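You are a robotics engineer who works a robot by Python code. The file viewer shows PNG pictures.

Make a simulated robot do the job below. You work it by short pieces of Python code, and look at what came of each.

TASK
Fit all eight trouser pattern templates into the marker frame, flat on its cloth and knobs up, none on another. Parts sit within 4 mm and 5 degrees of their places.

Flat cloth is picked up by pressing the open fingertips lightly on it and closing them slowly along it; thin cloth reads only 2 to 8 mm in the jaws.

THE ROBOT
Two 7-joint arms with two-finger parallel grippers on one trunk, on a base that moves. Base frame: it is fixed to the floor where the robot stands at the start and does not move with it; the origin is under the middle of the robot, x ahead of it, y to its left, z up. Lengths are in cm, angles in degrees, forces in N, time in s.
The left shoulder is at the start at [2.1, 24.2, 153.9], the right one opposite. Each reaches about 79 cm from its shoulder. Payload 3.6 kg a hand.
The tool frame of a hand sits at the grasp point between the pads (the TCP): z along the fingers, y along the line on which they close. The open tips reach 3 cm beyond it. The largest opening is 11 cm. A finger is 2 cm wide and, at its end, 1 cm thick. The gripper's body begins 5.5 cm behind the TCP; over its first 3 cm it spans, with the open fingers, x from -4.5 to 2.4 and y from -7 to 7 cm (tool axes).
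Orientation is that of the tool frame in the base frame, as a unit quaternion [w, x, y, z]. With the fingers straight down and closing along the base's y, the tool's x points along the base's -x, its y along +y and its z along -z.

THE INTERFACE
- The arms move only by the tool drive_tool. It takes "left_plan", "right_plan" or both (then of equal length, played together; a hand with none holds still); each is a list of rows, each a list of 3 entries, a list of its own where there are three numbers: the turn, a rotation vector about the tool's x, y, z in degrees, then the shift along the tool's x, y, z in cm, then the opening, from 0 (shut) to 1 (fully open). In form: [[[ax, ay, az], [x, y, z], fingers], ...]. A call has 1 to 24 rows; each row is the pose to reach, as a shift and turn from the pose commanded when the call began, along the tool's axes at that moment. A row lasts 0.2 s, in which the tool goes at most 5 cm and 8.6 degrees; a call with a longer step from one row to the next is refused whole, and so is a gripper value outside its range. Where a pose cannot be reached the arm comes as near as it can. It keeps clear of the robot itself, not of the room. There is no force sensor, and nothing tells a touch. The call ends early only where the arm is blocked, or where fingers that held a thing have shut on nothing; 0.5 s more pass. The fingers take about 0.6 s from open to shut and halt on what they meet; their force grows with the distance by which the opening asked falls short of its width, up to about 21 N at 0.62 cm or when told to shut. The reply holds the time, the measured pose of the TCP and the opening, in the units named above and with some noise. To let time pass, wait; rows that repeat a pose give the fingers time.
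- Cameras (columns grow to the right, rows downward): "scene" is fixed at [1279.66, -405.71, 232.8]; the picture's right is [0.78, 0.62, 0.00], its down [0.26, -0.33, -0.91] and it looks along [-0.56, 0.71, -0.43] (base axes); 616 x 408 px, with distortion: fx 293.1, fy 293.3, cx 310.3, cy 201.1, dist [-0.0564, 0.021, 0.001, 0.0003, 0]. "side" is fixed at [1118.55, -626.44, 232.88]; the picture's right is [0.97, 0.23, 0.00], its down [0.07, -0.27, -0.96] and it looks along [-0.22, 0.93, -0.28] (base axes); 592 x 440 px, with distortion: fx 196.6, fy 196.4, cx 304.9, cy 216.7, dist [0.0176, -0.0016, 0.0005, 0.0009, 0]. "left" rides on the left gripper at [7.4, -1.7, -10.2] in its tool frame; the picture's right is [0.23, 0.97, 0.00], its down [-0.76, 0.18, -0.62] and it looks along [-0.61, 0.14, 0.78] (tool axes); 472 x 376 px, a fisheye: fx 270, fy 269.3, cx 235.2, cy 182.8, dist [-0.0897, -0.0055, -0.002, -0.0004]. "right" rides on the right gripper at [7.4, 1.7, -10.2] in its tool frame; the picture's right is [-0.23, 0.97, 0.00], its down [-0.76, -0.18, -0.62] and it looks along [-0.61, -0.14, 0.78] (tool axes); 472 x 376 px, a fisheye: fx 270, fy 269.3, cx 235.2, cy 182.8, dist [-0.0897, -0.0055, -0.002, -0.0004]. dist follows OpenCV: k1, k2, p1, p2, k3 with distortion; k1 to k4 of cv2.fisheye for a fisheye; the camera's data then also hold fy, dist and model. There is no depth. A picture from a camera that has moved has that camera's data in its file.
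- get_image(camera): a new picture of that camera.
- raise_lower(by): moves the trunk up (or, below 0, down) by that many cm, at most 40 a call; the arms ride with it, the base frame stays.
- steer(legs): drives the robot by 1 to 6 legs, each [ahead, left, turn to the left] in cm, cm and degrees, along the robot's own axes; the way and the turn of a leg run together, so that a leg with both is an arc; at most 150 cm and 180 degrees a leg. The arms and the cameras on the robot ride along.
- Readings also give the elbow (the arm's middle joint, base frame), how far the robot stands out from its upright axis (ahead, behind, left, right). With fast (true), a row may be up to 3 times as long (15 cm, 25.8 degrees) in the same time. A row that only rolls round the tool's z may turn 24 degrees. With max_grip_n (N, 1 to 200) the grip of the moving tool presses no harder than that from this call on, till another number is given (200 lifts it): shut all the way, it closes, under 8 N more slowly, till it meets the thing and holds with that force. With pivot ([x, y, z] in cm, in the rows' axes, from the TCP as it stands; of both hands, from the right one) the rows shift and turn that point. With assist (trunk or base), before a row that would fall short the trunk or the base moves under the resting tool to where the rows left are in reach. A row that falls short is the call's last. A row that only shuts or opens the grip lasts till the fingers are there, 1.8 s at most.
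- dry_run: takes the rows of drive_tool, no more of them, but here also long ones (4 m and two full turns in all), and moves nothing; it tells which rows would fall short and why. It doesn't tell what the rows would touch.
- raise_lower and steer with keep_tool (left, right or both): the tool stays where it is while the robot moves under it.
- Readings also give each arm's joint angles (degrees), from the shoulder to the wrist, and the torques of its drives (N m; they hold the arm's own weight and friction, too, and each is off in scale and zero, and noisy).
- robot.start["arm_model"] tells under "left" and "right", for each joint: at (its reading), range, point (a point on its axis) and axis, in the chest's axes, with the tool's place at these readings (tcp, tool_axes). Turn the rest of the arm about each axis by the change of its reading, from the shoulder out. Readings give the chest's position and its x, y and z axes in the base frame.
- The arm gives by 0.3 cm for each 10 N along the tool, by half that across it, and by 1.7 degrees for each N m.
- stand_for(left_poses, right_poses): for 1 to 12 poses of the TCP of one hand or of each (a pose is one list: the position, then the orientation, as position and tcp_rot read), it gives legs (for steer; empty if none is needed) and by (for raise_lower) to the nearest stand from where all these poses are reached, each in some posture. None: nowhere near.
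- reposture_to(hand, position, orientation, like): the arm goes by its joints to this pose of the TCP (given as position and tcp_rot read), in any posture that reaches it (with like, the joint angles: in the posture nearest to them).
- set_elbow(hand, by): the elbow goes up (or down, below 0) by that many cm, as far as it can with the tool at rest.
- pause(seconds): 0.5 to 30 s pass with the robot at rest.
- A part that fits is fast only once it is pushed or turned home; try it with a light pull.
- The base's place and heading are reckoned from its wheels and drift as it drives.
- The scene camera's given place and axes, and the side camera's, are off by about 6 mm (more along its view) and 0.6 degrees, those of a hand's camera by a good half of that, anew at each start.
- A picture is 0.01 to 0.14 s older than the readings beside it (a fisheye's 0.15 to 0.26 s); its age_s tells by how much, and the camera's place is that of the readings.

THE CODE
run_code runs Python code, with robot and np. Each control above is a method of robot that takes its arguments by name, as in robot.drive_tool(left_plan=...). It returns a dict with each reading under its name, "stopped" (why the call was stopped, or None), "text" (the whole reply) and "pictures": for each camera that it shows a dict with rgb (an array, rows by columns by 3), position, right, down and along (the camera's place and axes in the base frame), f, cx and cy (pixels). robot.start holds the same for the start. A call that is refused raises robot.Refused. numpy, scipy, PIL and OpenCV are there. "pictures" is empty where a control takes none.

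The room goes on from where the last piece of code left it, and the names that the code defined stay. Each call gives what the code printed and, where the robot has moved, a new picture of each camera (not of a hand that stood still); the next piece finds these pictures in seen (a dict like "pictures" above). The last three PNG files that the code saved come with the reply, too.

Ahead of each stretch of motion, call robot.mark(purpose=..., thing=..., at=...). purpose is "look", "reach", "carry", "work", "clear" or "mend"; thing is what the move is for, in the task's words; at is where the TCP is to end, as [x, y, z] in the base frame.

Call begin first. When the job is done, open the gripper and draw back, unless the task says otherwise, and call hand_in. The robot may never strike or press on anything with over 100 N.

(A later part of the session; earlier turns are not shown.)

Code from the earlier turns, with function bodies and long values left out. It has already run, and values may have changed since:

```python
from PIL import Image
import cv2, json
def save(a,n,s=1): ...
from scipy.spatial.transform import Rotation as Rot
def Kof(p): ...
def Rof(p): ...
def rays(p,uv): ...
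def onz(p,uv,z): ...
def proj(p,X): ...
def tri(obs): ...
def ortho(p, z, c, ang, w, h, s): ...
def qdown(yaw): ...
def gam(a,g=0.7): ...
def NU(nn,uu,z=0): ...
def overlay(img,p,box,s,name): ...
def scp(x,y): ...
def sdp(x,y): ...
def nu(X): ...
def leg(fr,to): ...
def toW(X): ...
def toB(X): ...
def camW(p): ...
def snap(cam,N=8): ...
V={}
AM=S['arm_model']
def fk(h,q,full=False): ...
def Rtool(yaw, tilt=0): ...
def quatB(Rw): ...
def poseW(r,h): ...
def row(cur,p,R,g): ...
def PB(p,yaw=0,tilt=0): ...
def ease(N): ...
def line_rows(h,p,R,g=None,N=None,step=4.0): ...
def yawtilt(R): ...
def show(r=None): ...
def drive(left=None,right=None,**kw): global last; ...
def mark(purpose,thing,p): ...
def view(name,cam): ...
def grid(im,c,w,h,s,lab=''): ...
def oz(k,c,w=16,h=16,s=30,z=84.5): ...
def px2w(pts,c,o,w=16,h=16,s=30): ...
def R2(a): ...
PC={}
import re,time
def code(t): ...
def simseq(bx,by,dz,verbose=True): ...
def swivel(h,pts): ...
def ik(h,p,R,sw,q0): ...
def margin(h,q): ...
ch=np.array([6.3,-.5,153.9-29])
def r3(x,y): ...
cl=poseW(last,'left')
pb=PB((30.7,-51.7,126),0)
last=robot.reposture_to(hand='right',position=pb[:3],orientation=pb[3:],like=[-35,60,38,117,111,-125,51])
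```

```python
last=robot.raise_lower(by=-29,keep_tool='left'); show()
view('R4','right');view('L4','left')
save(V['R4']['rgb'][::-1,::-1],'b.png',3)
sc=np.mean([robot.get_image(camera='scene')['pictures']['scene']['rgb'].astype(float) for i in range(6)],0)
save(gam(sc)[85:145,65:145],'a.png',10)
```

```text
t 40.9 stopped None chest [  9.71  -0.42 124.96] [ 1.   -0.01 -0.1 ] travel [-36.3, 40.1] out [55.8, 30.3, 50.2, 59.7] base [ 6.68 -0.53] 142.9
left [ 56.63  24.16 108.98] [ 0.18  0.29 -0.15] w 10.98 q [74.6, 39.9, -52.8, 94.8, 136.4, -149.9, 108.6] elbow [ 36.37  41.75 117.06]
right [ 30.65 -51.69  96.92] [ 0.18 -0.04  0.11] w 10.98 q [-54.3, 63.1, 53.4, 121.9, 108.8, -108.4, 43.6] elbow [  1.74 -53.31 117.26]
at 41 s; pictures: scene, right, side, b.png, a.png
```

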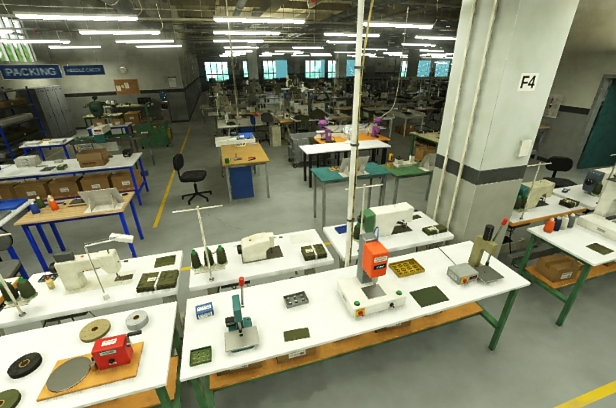

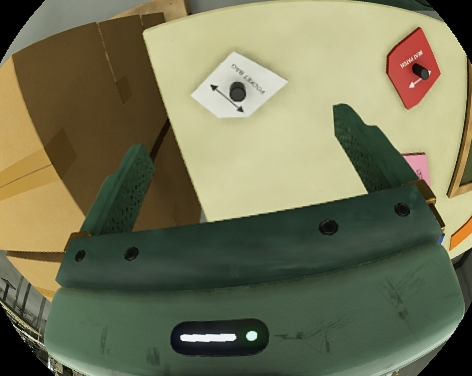

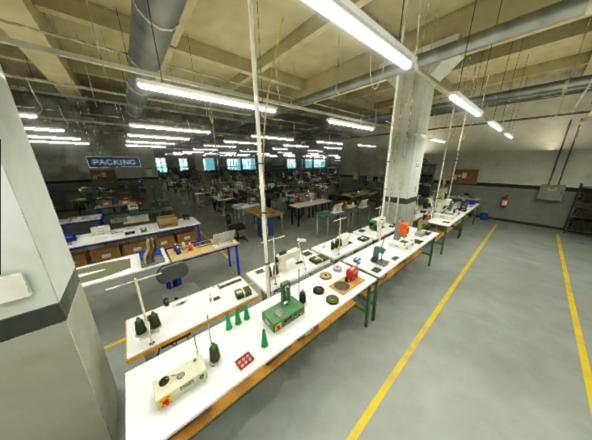

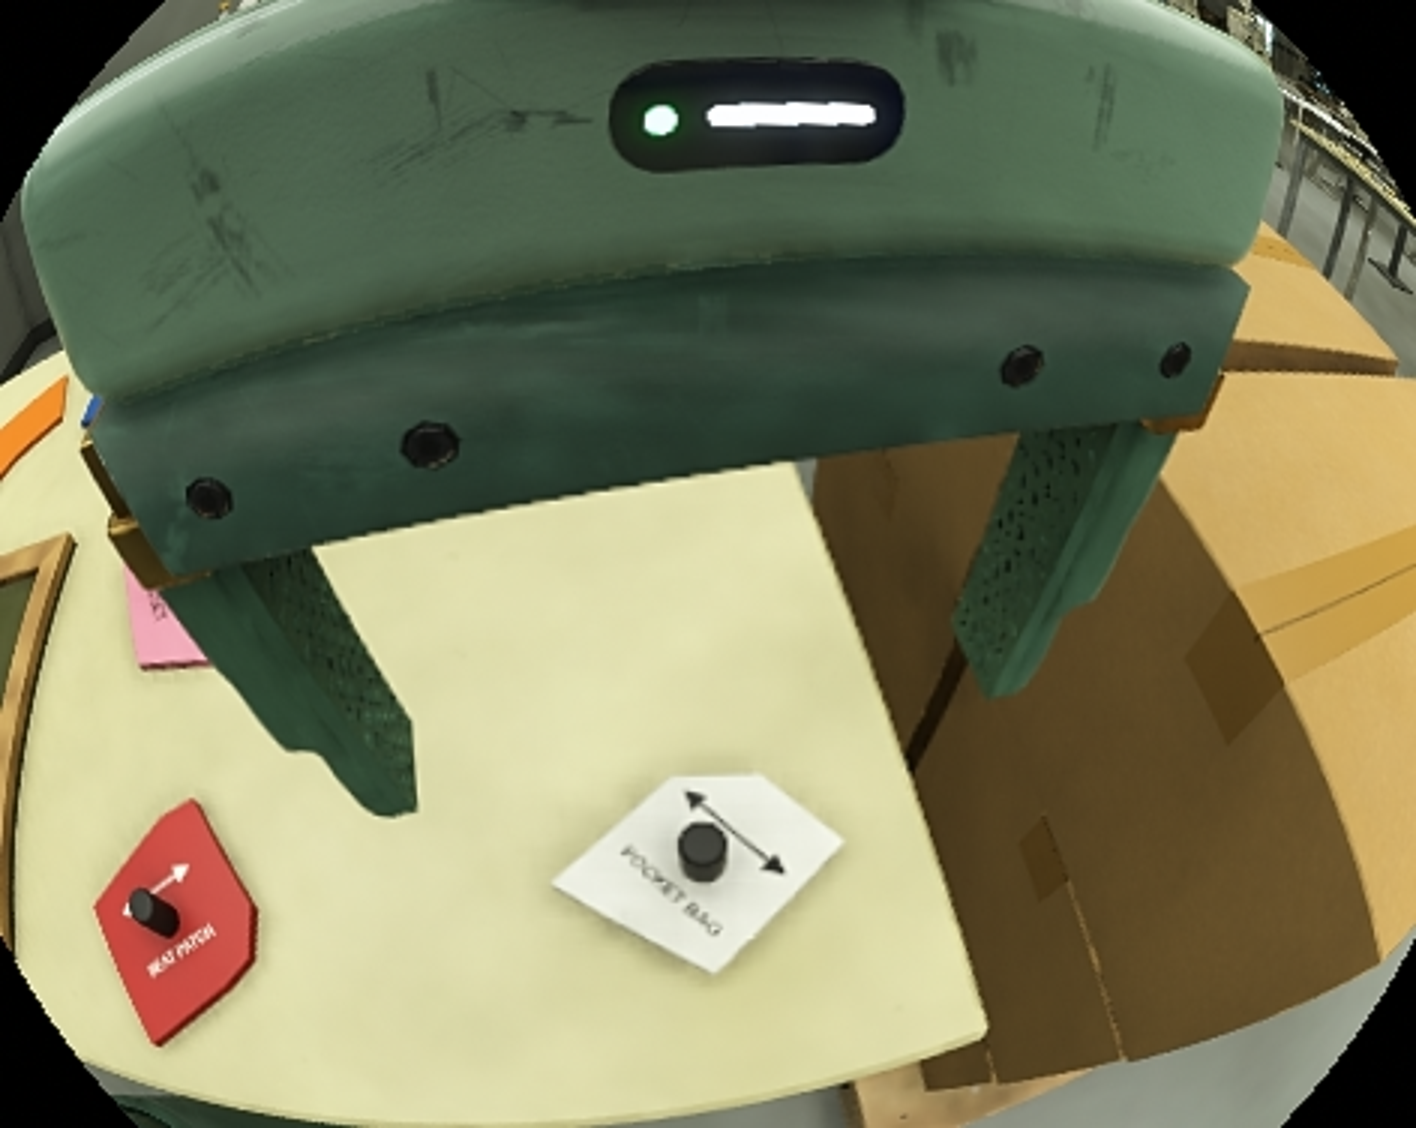

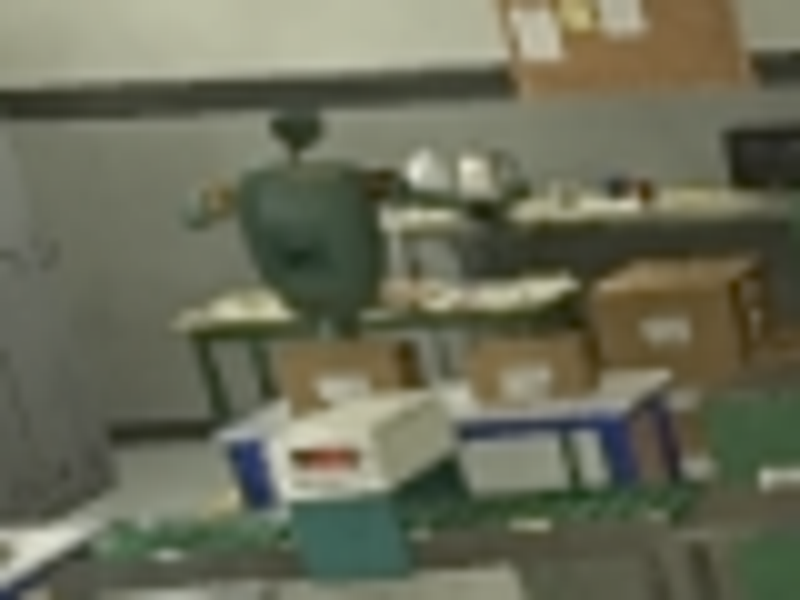

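```python
for k,v in V.items():
    p,R=v['tcp']; print(k,R.T@(v['position']-p),np.degrees(Rot.from_matrix(R.T@Rof(v).T).as_rotvec()))
def to3(uv): return (np.array([471,375])-uv+.5)*3-.5
for k in('R4','L4'):
    p,R=V[k]['tcp']; print(k,to3(proj(V[k],[p+R@[x,y,3] for y in(5.49,-5.49) for x in(1,-1)])).ravel())
save(np.hstack([oz('R4',(30.5,-51.7),4,4,120,86.5),oz('R1',(30.2,-32),4,4,120,86.5)]),'a.png')
save(np.vstack([np.hstack([V['R4']['rgb'][40:130,185:295],V['R4']['rgb'][22:112,362:472]]),np.hstack([V['L2']['rgb'][55:145,290:400],V['L2']['rgb'][0:90,100:210]])]),'b0.png')
Image.open('b0.png').resize((1320,1080),Image.NEAREST).save('b.png')
```

```text
L0 [  7.57  -1.57 -10.24] [-32.5  -25.65  73.74]
R0 [  7.5    1.95 -10.13] [-27.35 -34.62  98.79]
L1 [  7.3   -1.71 -10.31] [-32.44 -25.78  73.78]
R1 [  7.51   1.85 -10.4 ] [-27.32 -34.34  98.73]
L2 [  7.49  -1.6  -10.29] [-32.54 -25.69  73.83]
R2 [  7.48   1.77 -10.37] [-27.33 -34.58  98.73]
R3 [  7.42   1.78 -10.33] [-27.45 -34.68  98.84]
R4 [  7.39   1.83 -10.32] [-27.48 -34.58  98.66]
L4 [  7.26  -1.56 -10.4 ] [-32.4  -25.73  73.84]
R4 [437.95 798.32 431.7  707.82 990.81 684.61 954.4  607.54]
L4 [436.13 692.15 472.08 614.07 990.29 805.24 996.17 714.61]
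at 41 s; pictures: a.png, b0.png, b.png
```

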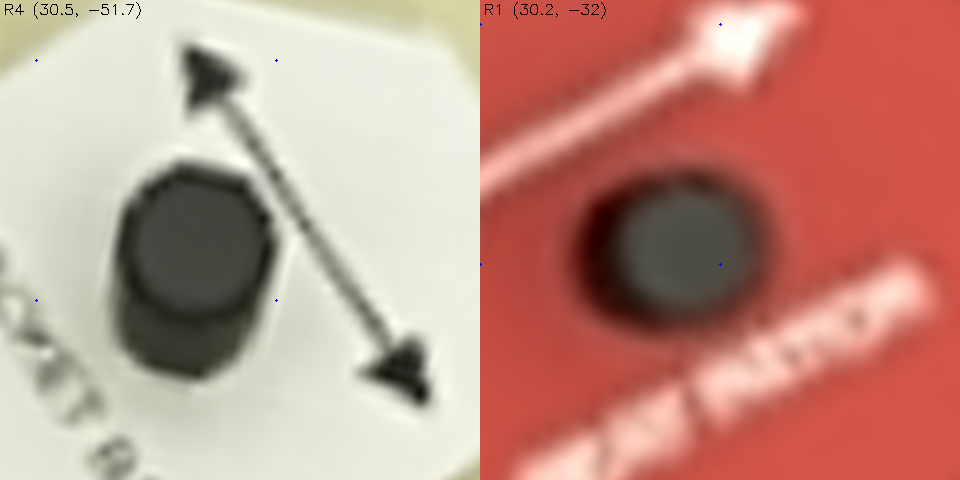

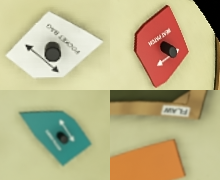

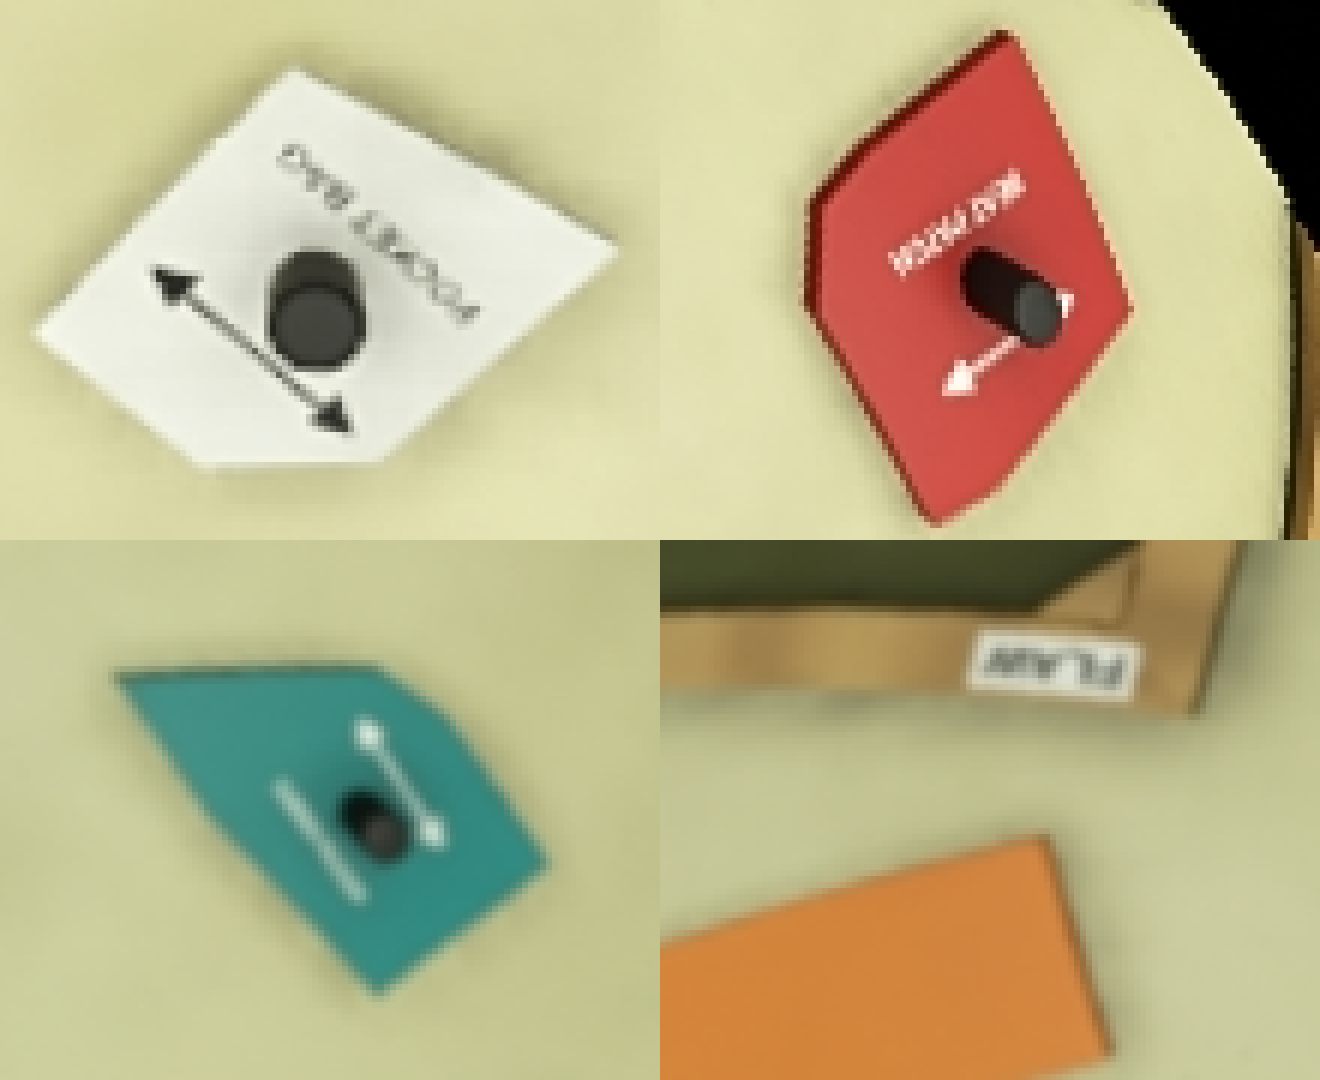

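```python
src = r'''
from scipy.special import ndtr
from scipy.ndimage import map_coordinates
BODY={'right':[(0,1128),(0,0)],'left':[]}
BODY['right']=[(200,-5),(60,90),(15,190),(30,290),(95,400),(78,445),(105,530),(150,600),(215,585),(315,552),(715,478),(1020,436),(1205,436),(1230,375),(1252,290),(1290,110),(1270,50),(1200,-5)]
BODY['left']=[(170,-5),(135,40),(160,185),(158,215),(210,362),(380,354),(780,398),(1125,472),(1290,548),(1326,490),(1356,410),(1340,310),(1380,150),(1330,70),(1270,-5)]
def gmask(v):
    m=np.zeros((376,472),np.uint8); c=v['cam']
    cv2.fillPoly(m,[np.array([r3(*x) for x in BODY[c]]).round().astype(np.int32)],1)
    q=dict(v); Rm,pm=mountT(c); q['position']=pm; q['right'],q['down'],q['along']=Rm.T
    w=v['w']/2
    for s in(1,-1):
        for blk in ([(3.1,1.15,0.95),(0.3,1.25,1.3)],[(0.9,1.35,1.6),(-5.5,1.4,1.7)]):
            pts=[(sx*hx,s*(w+dy),z) for z,hx,t in blk for sx in(1,-1) for dy in(-.15,t)]
            pts=np.array(pts); pts=np.vstack([pts[:4]*(1-a)+pts[4:]*a for a in np.linspace(0,1,5)])
            cv2.fillConvexPoly(m,cv2.convexHull(proj(q,pts).round().astype(np.int32)),1)
    m=cv2.dilate(m,np.ones((5,5),np.uint8))
    yy,xx=np.mgrid[:376,:472]; m[np.hypot(xx-235.2,yy-182.8)>258]=1; m[:2]=1;m[-2:]=1;m[:,:2]=1;m[:,-2:]=1
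    return m
def rv2R(r): return cv2.Rodrigues(np.radians(np.asarray(r,float)))[0]
def mountT(c,par=None):
    d=(par or PAR)['m_'+c]; return rv2R(d[3:])@NOM[c][0],NOM[c][1]+d[:3]
def toolT(v):
    R=Rof(v).T@NOM[v['cam']][0].T; U,_,Vt=np.linalg.svd(R); R=U@Vt
    return R,v['position']-R@NOM[v['cam']][1]
def toolC(k,par=None):
    par=par or PAR; v=V[k]
    if 'T0' not in v: v['T0']=toolT(v)
    R,p=v['T0']; d=par['v_'+k]; R=rv2R(d[3:])@R; p=p+d[:3]
    g=v.get('grp')
    if g: d=par[g]; Rg=rv2R([0,0,d[2]]); R=Rg@R; p=Rg@p+[d[0],d[1],0]
    return R,p
def camC(k,par=None):
    R,p=toolC(k,par); Rm,pm=mountT(V[k]['cam'],par); q=dict(V[k]); q['position']=p+R@pm; q['right'],q['down'],q['along']=(R@Rm).T; return q
def objT(inst,k=None,par=None):
    """origin: knob foot on the top face"""
    par=par or PAR; zt,th,zf,zc,hk,rk=par['z']; d=par['p_'+inst]
    if inst=='frame': return rv2R([0,0,d[2]]),np.array([d[0],d[1],zt+zf])
    st=inst.split(':')[1]
    if st[0]=='h':
        R,p=toolC(k,par); return R@HOLD[inst]@rv2R([d[4],d[5],0])@rv2R([0,0,d[2]]),p+R@HOLD[inst]@[d[0],d[1],d[3]]
    return rv2R([0,0,d[2]]),np.array([d[0],d[1],zt+th+(zc if st[0]=='f' else 0)])
def verts(name,par=None):
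    par=par or PAR
    if name=='frame':
        w,h,rw,a,b=par['frame']; w/=2;h/=2
        return np.array([(-w,-h),(-w,h-b),(-w+a,h),(w,h),(w,-h),(-w-rw,-h-rw),(w+rw,-h-rw),(w+rw,h+rw),(-w-rw,h+rw)])
    return par['s_'+name].reshape(-1,2)
def edges(name):
    if name=='frame': return [(i,(i+1)%5) for i in range(5)]+[(5+i,5+(i+1)%4) for i in range(4)]
    m=len(verts(name)); return [(i,(i+1)%m) for i in range(m)]
OCT=np.c_[np.cos(np.radians(22.5+45*np.arange(8))),np.sin(np.radians(22.5+45*np.arange(8)))]/np.cos(np.pi/8)
def pts3(name,par=None):
    par=par or PAR; zt,th,zf,zc,hk,rk=par['z']; v=verts(name,par); m=len(v)
    if name=='frame': return np.vstack([np.c_[v,np.zeros(m)],np.c_[v,[zc-zf]*5+[-zf]*4]])
    return np.vstack([np.c_[v,np.zeros(m)],np.c_[v,np.full(m,-th)],np.c_[OCT*rk,np.zeros(8)],np.c_[OCT*rk,np.full(8,hk)]])
def world(inst,k,par=None):
    R,p=objT(inst,k,par); return pts3(inst.split(':')[0],par)@R.T+p
SS=8
def idmap(k):
    c=camC(k); M=np.zeros((376*SS,472*SS),np.uint8); c2=dict(c)
    def pr(X):
        cc=(X-c['position'])@Rof(c).T; r=np.hypot(cc[:,0],cc[:,1])+1e-12; th=np.arctan2(r,cc[:,2]); kk=c['dist']; t=np.minimum(th,1.25); t2=t*t
        td=t*(1+kk[0]*t2+kk[1]*t2**2+kk[2]*t2**3+kk[3]*t2**4)+(th-t)*.5
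        return np.stack([c['cx']+c['f']*td*cc[:,0]/r,c['cy']+c['fy']*td*cc[:,1]/r],1)
    def poly(X):
        Y=np.vstack([np.linspace(a,b,max(2,int(np.linalg.norm(b-a)*3)),endpoint=False) for a,b in zip(X,np.roll(X,-1,0))])
        return (((pr(Y)+.5)*SS-.5)*16).round().astype(np.int32)
    def fill(Xs,i): cv2.fillPoly(M,[poly(X) for X in Xs],int(i),shift=4)
    ins=['frame']+V[k]['inst']; Wd={i:world(i,k) for i in ins}; ID={i:10+4*j for j,i in enumerate(ins)}
    fill([Wd['frame'][9:14]],1)
    def sides(i):
        nm=i.split(':')[0]; X=Wd[i]; m=len(verts(nm))
        for a,b in edges(nm):
            if np.cross(X[b]-X[a],X[a]-X[a+m])@(c['position']-X[a])>0: fill([X[[a,b,b+m,a+m]]],ID[i]+1)
    def top(i):
        X=Wd[i]
        if i=='frame': fill([X[:5],X[5:9]],ID[i])
        else: fill([X[:len(verts(i.split(':')[0]))]],ID[i])
    def knob(i): cv2.fillConvexPoly(M,cv2.convexHull((((pr(Wd[i][-16:])+.5)*SS-.5)*16).round().astype(np.int32)),ID[i]+2,shift=4)
    ly=[i for i in ins[1:] if ':h' not in i]; he=[i for i in ins[1:] if ':h' in i]
    for i in ['frame']+ly: sides(i)
    for i in ly+['frame']: top(i)
    for i in ly: knob(i)
    for i in he: sides(i);top(i);knob(i)
    return M,ID,Wd,c
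SIG={'left':0.95,'right':0.42}
def measure(k,rng=1.5):
    v=V[k]; M,ID,Wd,c=idmap(k); gm=gmask(v)
    if 'xmask' in v: gm=gm|v['xmask']
    img=v['rgb'].astype(np.float32); sg=SIG[v['cam']]; out=[]
    ds=np.arange(-rng,rng+1e-6,0.1); half=rng+1.2+1.3*sg
    def samp(P): return cv2.remap(img,P[...,0].astype(np.float32),P[...,1].astype(np.float32),cv2.INTER_LINEAR)
    def ok(P):
        P=P.reshape(-1,2)
        if P[:,0].min()<0 or P[:,1].min()<0 or P[:,0].max()>471 or P[:,1].max()>375: return False
        return not gm[P[:,1].round().astype(int),P[:,0].round().astype(int)].any()
    def ids(P): Q=((P+.5)*SS).astype(int); return M[Q[...,1],Q[...,0]]
    s2=np.hypot(sg,.4)
    def fit(s,Y,bnd,mov,zid):
        B=np.array(bnd)[None,:]+ds[:,None]*np.array(mov)[None,:]; B=np.maximum.accumulate(B,1)
        C=ndtr((s[None,:,None]-B[:,None,:])/s2); C=np.concatenate([np.ones(C.shape[:2]+(1,)),C,np.zeros(C.shape[:2]+(1,))],2)
        A=C[...,:-1]-C[...,1:]; nz=A.shape[2]; lam=np.full(nz,1e-3); lam[1:-1]=.25
        pri=np.tile(Y[0]*.4,(nz,1)); pri[0]=Y[0]; pri[-1]=Y[-1]
        for j in range(1,nz-1):
            if zid[j]==0: pri[j]=(170,170,125)
            elif zid[j]==1: pri[j]=(35,38,22)
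            elif zid[j]!=zid[0]+1: pri[j]=Y[-1]*.3
        H=A.transpose(0,2,1)@A+np.diag(lam); col=np.linalg.solve(H,A.transpose(0,2,1)@Y+lam[:,None]*pri)
        E=((A@col-Y)**2).sum((1,2))+(lam[None,:,None]*(col-pri)**2).sum((1,2)); j=E.argmin()
        if j in(0,len(ds)-1): return None
        cv=(E[j-1]+E[j+1]-2*E[j]); d=ds[j]+.05*(E[j-1]-E[j+1])/cv
        sd=np.sqrt((E[j]/len(s)+12)*2/(cv/.01))*2.0
        return d,sd
    for inst in ['frame']+v['inst']:
        nm=inst.split(':')[0]; X=Wd[inst]; m=len(verts(nm))
        for a,b in edges(nm):
            tt=np.linspace(0,1,60); uv=proj(c,X[a]+tt[:,None]*(X[b]-X[a])); dl=np.linalg.norm(np.diff(uv,axis=0),axis=1)
            vis=(np.abs(uv-[235,183])<[260,210]).all(1); dl[~(vis[1:]&vis[:-1])]=1e-6; L=np.r_[0,np.cumsum(dl)]
            if L[-1]<7: continue
            nch=max(1,int((L[-1]-5)/7)); cl=(L[-1]-5)/nch
            for j in range(nch):
                t=np.interp(2.5+cl*(j+np.linspace(.07,.93,7)),L,tt); Xt=X[a]+t[:,None]*(X[b]-X[a]); q=proj(c,Xt)
                tg=q[-1]-q[0]
                if not 1<np.linalg.norm(tg)<20: continue
                tg/=np.linalg.norm(tg); nn=np.array([tg[1],-tg[0]]); o=np.cross(X[b]-X[a],X[a]-X[a+m]); o/=np.linalg.norm(o)
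                if (proj(c,Xt[3]+.05*o)[0]-q[3])@nn<0: nn=-nn
                qb=proj(c,Xt[3]+X[a+m]-X[a])[0]; w=(qb-q[3])@nn
                res=w>half+.3
                s=np.arange(-half,half+(0 if res else max(w,0))+1e-6,.5); Pn=q[:,None,:]+s[None,:,None]*nn
                sf=np.arange(-half,s[-1]+1.2*s2,.125); Pf=q[[0,3,6],None,:]+sf[None,:,None]*nn
                if not ok(Pf): continue
                z3=ids(Pf); z=z3[1]
                if (z3[:,sf<-.3]!=ID[inst]).any() or (z3[0,-1]!=z3[2,-1] and max(z3[0,-1],z3[2,-1])>9 and (z3[0]!=z3[2]).sum()>10): continue
                if ((z3>9)&((z3-10)%4==2)).any(): continue
                bnd=[0.];mov=[1.]; i0=np.searchsorted(sf,.25); zid=[ID[inst],z[i0]]
                for i in range(i0+1,len(sf)):
                    if z[i]!=z[i-1]:
                        own=z[i-1]==ID[inst]+1 and z[i]<2
                        bnd.append(w if own else sf[i]-.06); mov.append(1. if own else 0.); zid.append(z[i])
                f=fit(s,samp(Pn).mean(0),bnd,mov,zid)
                if f and f[1]<.6:
                    ex=.12 if len(bnd)==1 or bnd[1]>2.5*s2+.5 else .28
                    out.append((inst,a,b,t[3],*(q[3]+f[0]*nn),*nn,np.hypot(f[1],ex)))
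                if w>2*s2+1 and zid[1]==ID[inst]+1:
                    hb=min(half,w-1.2*s2); s=np.arange(-hb,half+1e-6,.5); Pn=(q+qb-q[3])[:,None,:]+s[None,:,None]*nn
                    if not ok(Pn): continue
                    z=ids(Pn)
                    if (z[:,s>.3]!=0).any() or (z[3,s<-.3]!=ID[inst]+1).any(): continue
                    f=fit(s,samp(Pn).mean(0),[0.],[1.],[0,0])
                    if f and f[1]<.6: out.append((inst,a+m,b+m,t[3],*(qb+f[0]*nn),*nn,np.hypot(f[1],.25)))
        if nm!='frame':
            q=proj(c,X[-16:])
            if np.abs(q).max()>600: continue
            hull=cv2.convexHull(q.astype(np.float32),returnPoints=False).ravel(); cen=q.mean(0)
            for a,b in zip(hull,np.roll(hull,-1)):
                tg=q[b]-q[a]
                if np.linalg.norm(tg)<1.5: continue
                tg=tg/np.linalg.norm(tg); nn=np.array([tg[1],-tg[0]]); mid=(q[a]+q[b])/2
                if (mid-cen)@nn<0: nn=-nn
                s=np.arange(-half+.5,half-.5+1e-6,.5); Pn=np.linspace(q[a],q[b],7)[2:5,None,:]+s[None,:,None]*nn
                if not ok(Pn) or (ids(Pn)[1,s<-.3]!=ID[inst]+2).any(): continue
                f=fit(s,samp(Pn).mean(0),[0.],[1.],[0,0])
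                if f and f[1]<.5: out.append((inst,2*m+a,2*m+b,.5,*(mid+f[0]*nn),*nn,np.hypot(1.5*f[1],.3)))
    ob={}
    for o in out: ob.setdefault(o[0],[]).append(o[1:])
    v['obs']={i:np.array(x) for i,x in ob.items()}
def vres(k,par,raw=False):
    ob=V[k]['obs']
    if not ob: return np.zeros(0)
    c=camC(k,par); Xs=[]
    for i,o in ob.items():
        X=world(i,k,par); t=o[:,2:3]; Xs.append(X[o[:,0].astype(int)]*(1-t)+X[o[:,1].astype(int)]*t)
    o=np.vstack(list(ob.values())); e=((proj(c,np.vstack(Xs))-o[:,3:5])*o[:,5:7]).sum(1)
    return e if raw else e/(o[:,7]*V[k].get('wt',1))
def deps(k):
    d={'z','m_'+V[k]['cam'],'v_'+k}
    if V[k].get('grp'): d.add(V[k]['grp'])
    for i in V[k]['obs']: d|={'p_'+i,'frame' if i=='frame' else 's_'+i.split(':')[0]}
    return d
EXTRA=[]
def solve(keys,free=None,its=3):
    global COV,IX
    terms=[((lambda par,k=k:vres(k,par)),deps(k),True) for k in keys]+[(f,set(d),False) for f,d in EXTRA]
    names=sorted(set().union(*[t[1] for t in terms])); names=[x for x in names if free is None or x in free]
    IX={};N=0
    for x in names: IX[x]=np.arange(N,N+len(PAR[x])); N+=len(PAR[x])
    for it in range(its):
        H=np.zeros((N,N)); g=np.zeros(N)
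        for f,d,rob in terms:
            d=[x for x in d if x in IX]
            if not d: continue
            e=f(PAR)
            if not len(e): continue
            cols=[];J=[]
            for x in d:
                for j in range(len(PAR[x])):
                    p2=dict(PAR); y=PAR[x].copy(); y[j]+=1e-4; p2[x]=y; J.append((f(p2)-e)/1e-4); cols.append(IX[x][j])
            J=np.array(J).T; w=1/(1+(e/2)**2) if rob else np.ones(len(e))
            H[np.ix_(cols,cols)]+=J.T@(J*w[:,None]); g[cols]+=J.T@(e*w)
        for x in names:
            mu,sd=PRI[x]; H[IX[x],IX[x]]+=1/sd**2; g[IX[x]]+=(PAR[x]-mu)/sd**2
        dx=-np.linalg.solve(H,g)
        for x in names: PAR[x]=PAR[x]+dx[IX[x]]
    COV=np.linalg.inv(H)
def sdv(x): return np.sqrt(np.diag(COV)[IX[x]])
def setp(x,val,sd): PAR[x]=np.array(val,float).ravel(); PRI[x]=(PAR[x].copy(),np.ones(len(PAR[x]))*sd)
def draw(k,s=3,box=None):
    c=camC(k); im=cv2.resize(V[k]['rgb'],None,fx=s,fy=s,interpolation=cv2.INTER_CUBIC); gm=gmask(V[k])
    for i in ['frame']+V[k]['inst']:
        X=world(i,k); nm=i.split(':')[0]; m=len(verts(nm))
        for a,b in edges(nm)+([] if i=='frame' else [(2*m+8+j,2*m+8+(j+1)%8) for j in range(8)]):
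            q=proj(c,np.linspace(X[a],X[b],30)); q=q[np.abs(q).max(1)<700]
            if len(q)>1: cv2.polylines(im,[(((q+.5)*s-.5)*16).astype(np.int32)],False,(255,0,255),1,cv2.LINE_AA,4)
    for o in V[k].get('obs',{}).values():
        for x in o: cv2.circle(im,tuple(((x[3:5]+.5)*s-.5).round().astype(int)),1,(0,255,255),-1)
    cs,_=cv2.findContours(gm,cv2.RETR_LIST,cv2.CHAIN_APPROX_NONE); cv2.polylines(im,[x*s for x in cs],True,(255,255,0),1)
    if box: im=im[box[1]*s:box[3]*s,box[0]*s:box[2]*s]
    else: im=im[:270*s]
    return im[::-1,::-1]
def report(keys):
    for k in keys:
        e=vres(k,PAR,True); print(k,len(e),'rms %.2f'%np.sqrt(np.mean(e**2)),'med %.2f'%np.median(np.abs(e)),PAR['v_'+k])
'''
exec(src)
NOM={}
for c in('left','right'):
    vs=[v for v in V.values() if v['cam']==c]
    NOM[c]=(Rot.from_matrix([v['tcp'][1].T@Rof(v).T for v in vs]).mean().as_matrix(),np.array([7.42,1.72*(1 if c=='right' else -1),-10.24]))
PAR={};PRI={};HOLD={}
setp('z',[84.0,.4,.8,.15,2.2,.62],np.array([2,.3,.4,.1,.5,.1]))
for c in('left','right'): setp('m_'+c,np.zeros(6),np.array([.35]*3+[.4]*3))
setp('g0',np.zeros(3),.4)
setp('frame',[34.6,20.3,2.2,2,1.8],.5); setp('p_frame',[40.5,-1.2,-91.3],2)
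for k,p in PC.items():
    setp('s_'+k,p['loc'],.4); setp('p_'+k+':t',p['pose'],np.array([2,2,.01]))
VS=np.array([.08]*3+[.1]*3)
for k,v in V.items():
    setp('v_'+k,np.zeros(6),VS); v['inst']=[x+':t' for x in PC]
    if k[1] in'01': v['grp']='g0'
TIPS={'right':[(416,808),(411,720),(989,696),(954,625)],'left':[(420,657),(455,582),(1005,775),(1010,692)]}
def tipres(par):
    e=[]
    for c in TIPS:
        q=dict(V['R4']); Rm,pm=mountT(c,par); q['position']=pm; q['right'],q['down'],q['along']=Rm.T; a,b,z=par['tip']
        e.append((proj(q,[[x,y,z] for y in(b,-b) for x in(a,-a)])-[r3(*t) for t in TIPS[c]]).ravel()/.8)
    return np.concatenate(e)
setp('tip',[1,5.49,3],np.array([.15,.1,.2])); EXTRA.append((tipres,['tip','m_left','m_right']))
solve([]);print(PAR['tip'],PAR['m_left'],PAR['m_right'],tipres(PAR))
save(draw('R4'),'a.png');save(draw('R1'),'b.png');save(draw('L0'),'c.png')
```

```text
[0.93 5.6  2.87] [ 0.    0.05  0.53  0.14  0.09 -0.12] [-0.3  -0.15 -0.12  0.35 -0.11 -0.43] [ 0.05  0.19 -0.19 -0.98  0.4   0.02 -0.25  0.96  0.08  0.24 -0.35 -0.64 -0.03 -0.55  0.3   0.82]
at 41 s; pictures: a.png, b.png, c.png
```

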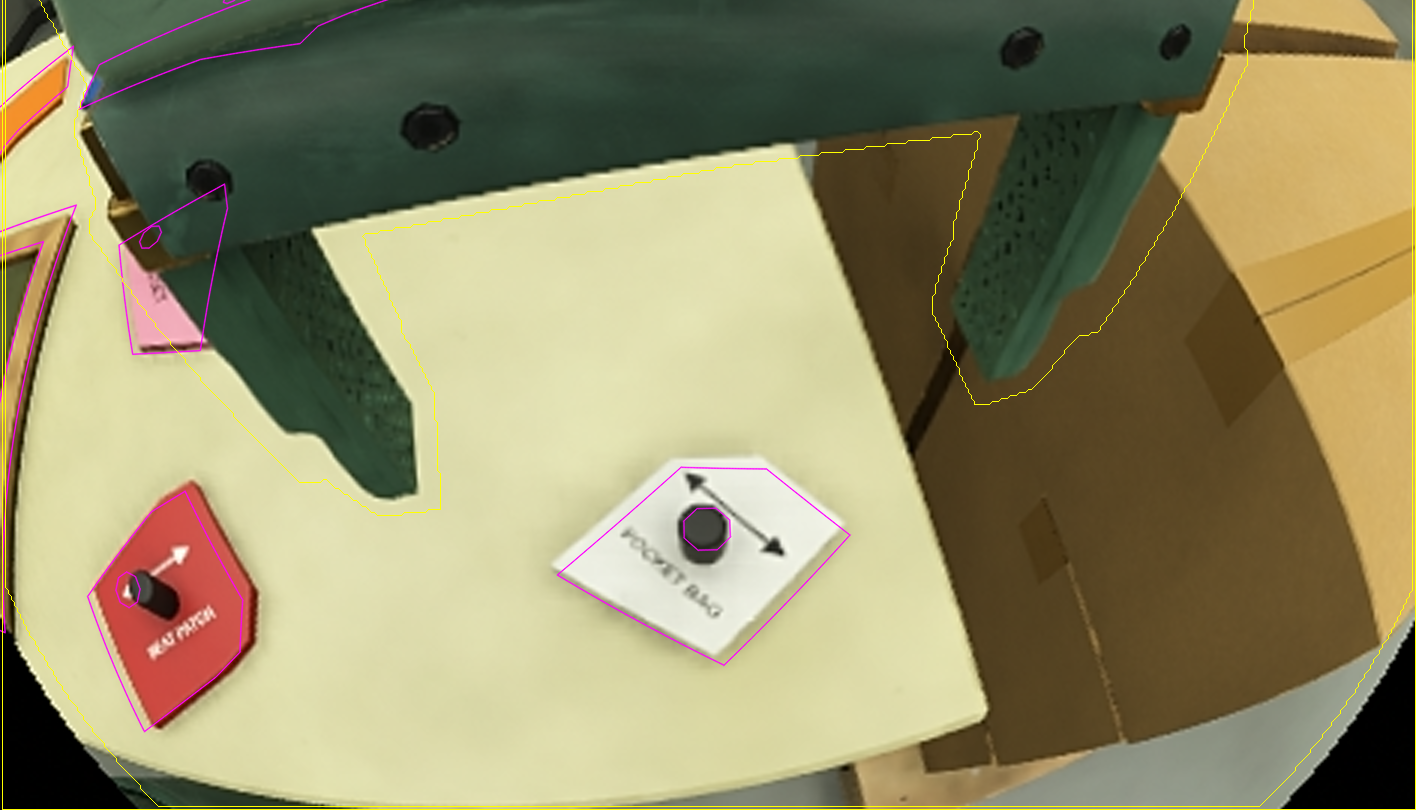

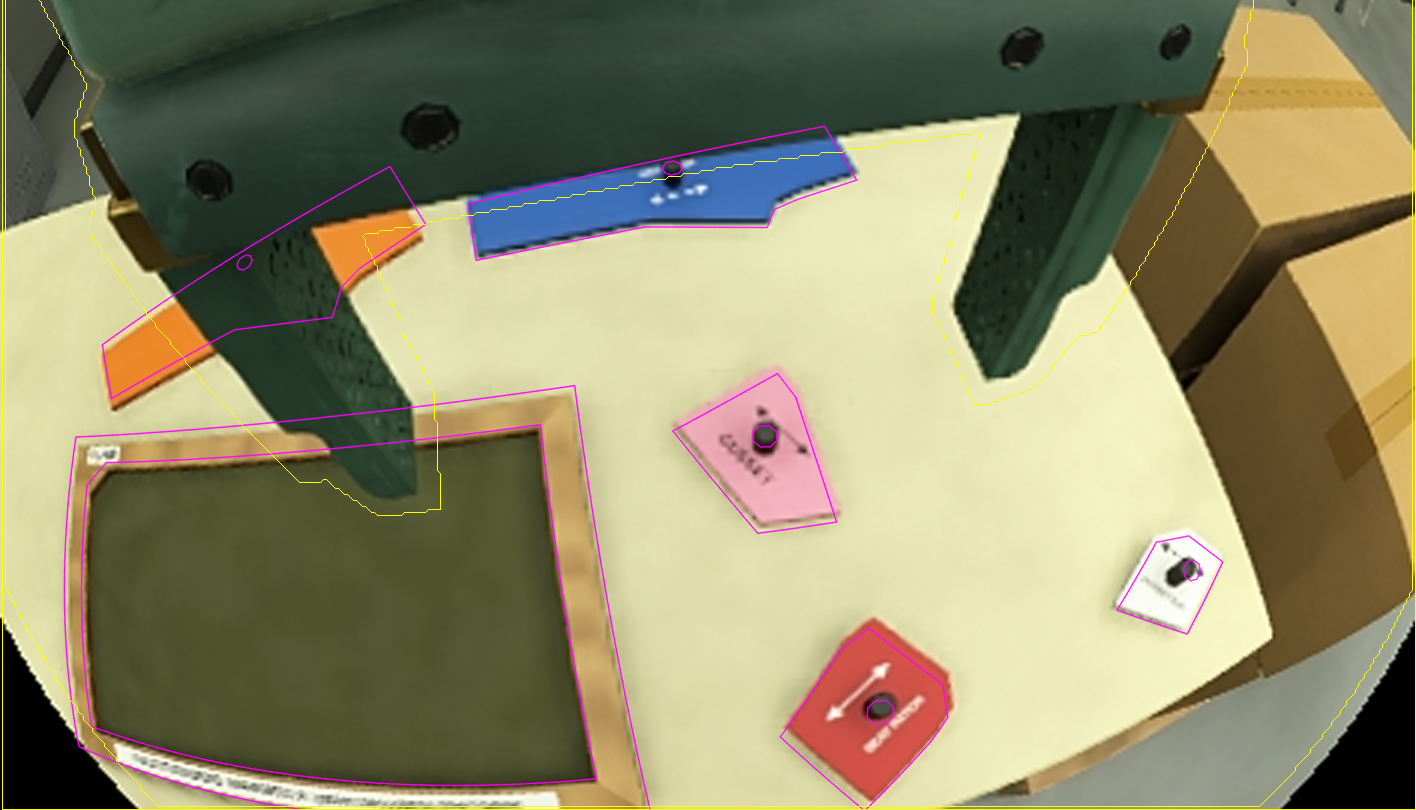

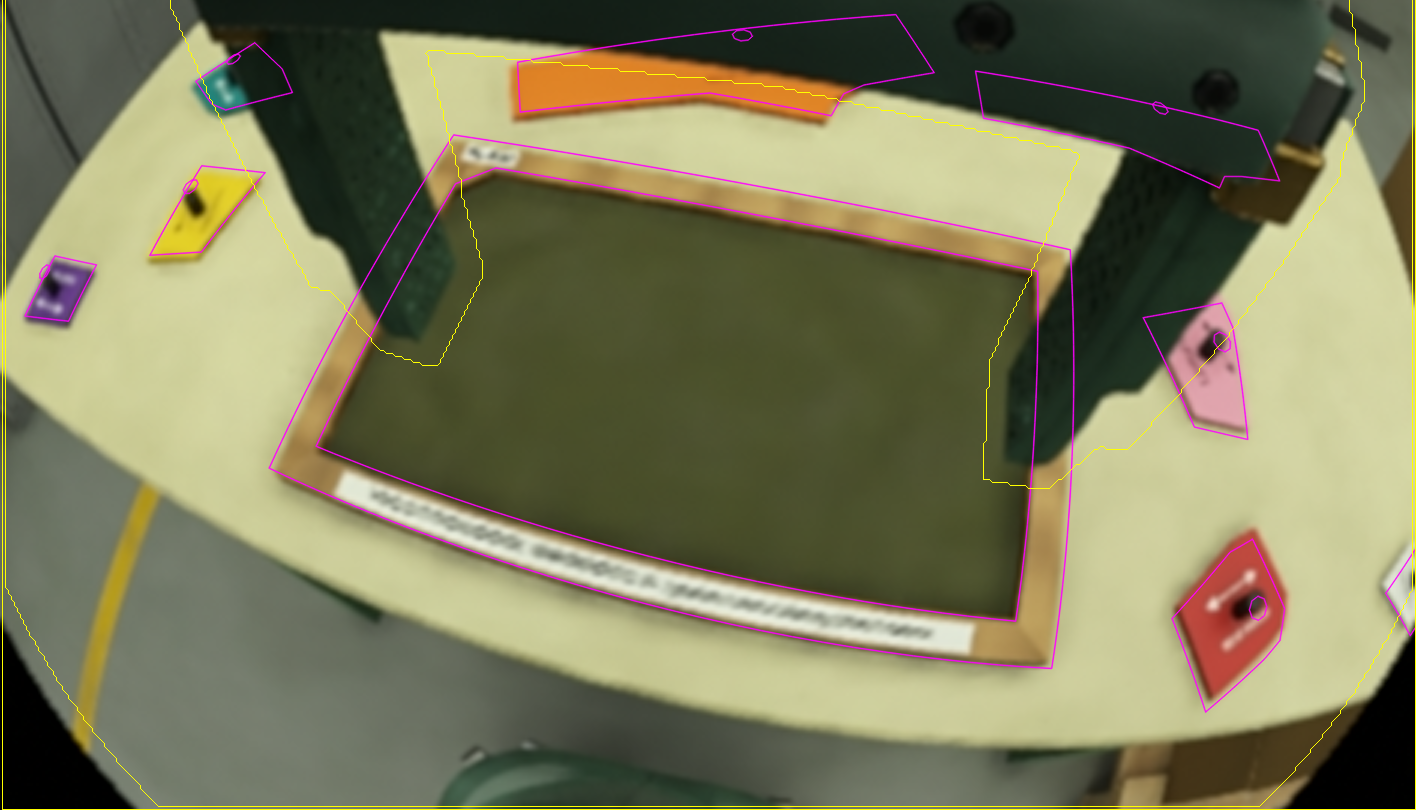

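```python
t0=time.time()
KS=[k for k in V if k!='L4']
PAR['z'][4]=1.8; PAR['frame'][2]=2.0
for rng in (3.5,3.0,2.0,1.5,1.2):
    for k in KS: measure(k,rng)
    solve(KS,its=4); print(rng,PAR['z'],PAR['frame'],PAR['p_frame'],time.time()-t0)
report(KS)
for x in('m_left','m_right','tip','g0','z'): print(x,PAR[x],sdv(x))
save(draw('R4'),'a.png');save(draw('R1'),'b.png');save(draw('L1'),'c.png')
```

```text
3.5 [83.93  0.41  0.88  0.15  1.7   0.6 ] [34.34 20.37  2.    2.15  2.16] [ 40.55  -1.39 -91.43] 1.6021177768707275
3.0 [83.79  0.48  0.97  0.15  1.71  0.64] [34.34 20.35  2.    2.08  2.11] [ 40.52  -1.42 -91.34] 3.1939570903778076
2.0 [83.77  0.51  1.02  0.15  1.71  0.65] [34.32 20.32  2.    2.08  2.1 ] [ 40.48  -1.43 -91.3 ] 4.673775911331177
1.5 [83.76  0.53  1.05  0.15  1.7   0.65] [34.31 20.31  1.99  2.08  2.09] [ 40.47  -1.43 -91.3 ] 6.140584468841553
1.2 [83.76  0.55  1.06  0.15  1.7   0.64] [34.28 20.33  2.    2.07  2.09] [ 40.45  -1.44 -91.3 ] 7.6175456047058105
L0 193 rms 0.40 med 0.16 [ 0.13  0.14  0.04  0.01 -0.09 -0.07]
R0 60 rms 0.21 med 0.08 [-0.2  -0.03  0.03  0.    0.03  0.18]
L1 168 rms 0.20 med 0.07 [-0.03  0.04 -0.11  0.02  0.03  0.  ]
R1 190 rms 0.21 med 0.10 [ 0.1  -0.15 -0.02 -0.15  0.1   0.09]
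L2 143 rms 0.21 med 0.06 [-0.15 -0.03  0.02 -0.01  0.07 -0.01]
R2 197 rms 0.15 med 0.08 [-0.16 -0.06  0.07 -0.05  0.07  0.1 ]
R3 125 rms 0.25 med 0.08 [ 0.17  0.25  0.02  0.42 -0.33 -0.5 ]
R4 99 rms 0.16 med 0.06 [ 0.13 -0.15 -0.06 -0.18  0.12  0.02]
m_left [-0.1   0.25  0.59  0.54  0.34  0.43] [0.1  0.04 0.18 0.08 0.1  0.08]
m_right [-0.36 -0.28 -0.03 -0.18 -0.18 -0.11] [0.09 0.04 0.19 0.06 0.07 0.07]
tip [0.92 5.55 2.85] [0.02 0.07 0.17]
g0 [ 0.1  -0.05 -0.03] [0.07 0.08 0.06]
z [83.76  0.55  1.06  0.15  1.7   0.64] [0.2  0.02 0.02 0.1  0.03 0.01]
at 41 s; pictures: a.png, b.png, c.png
```

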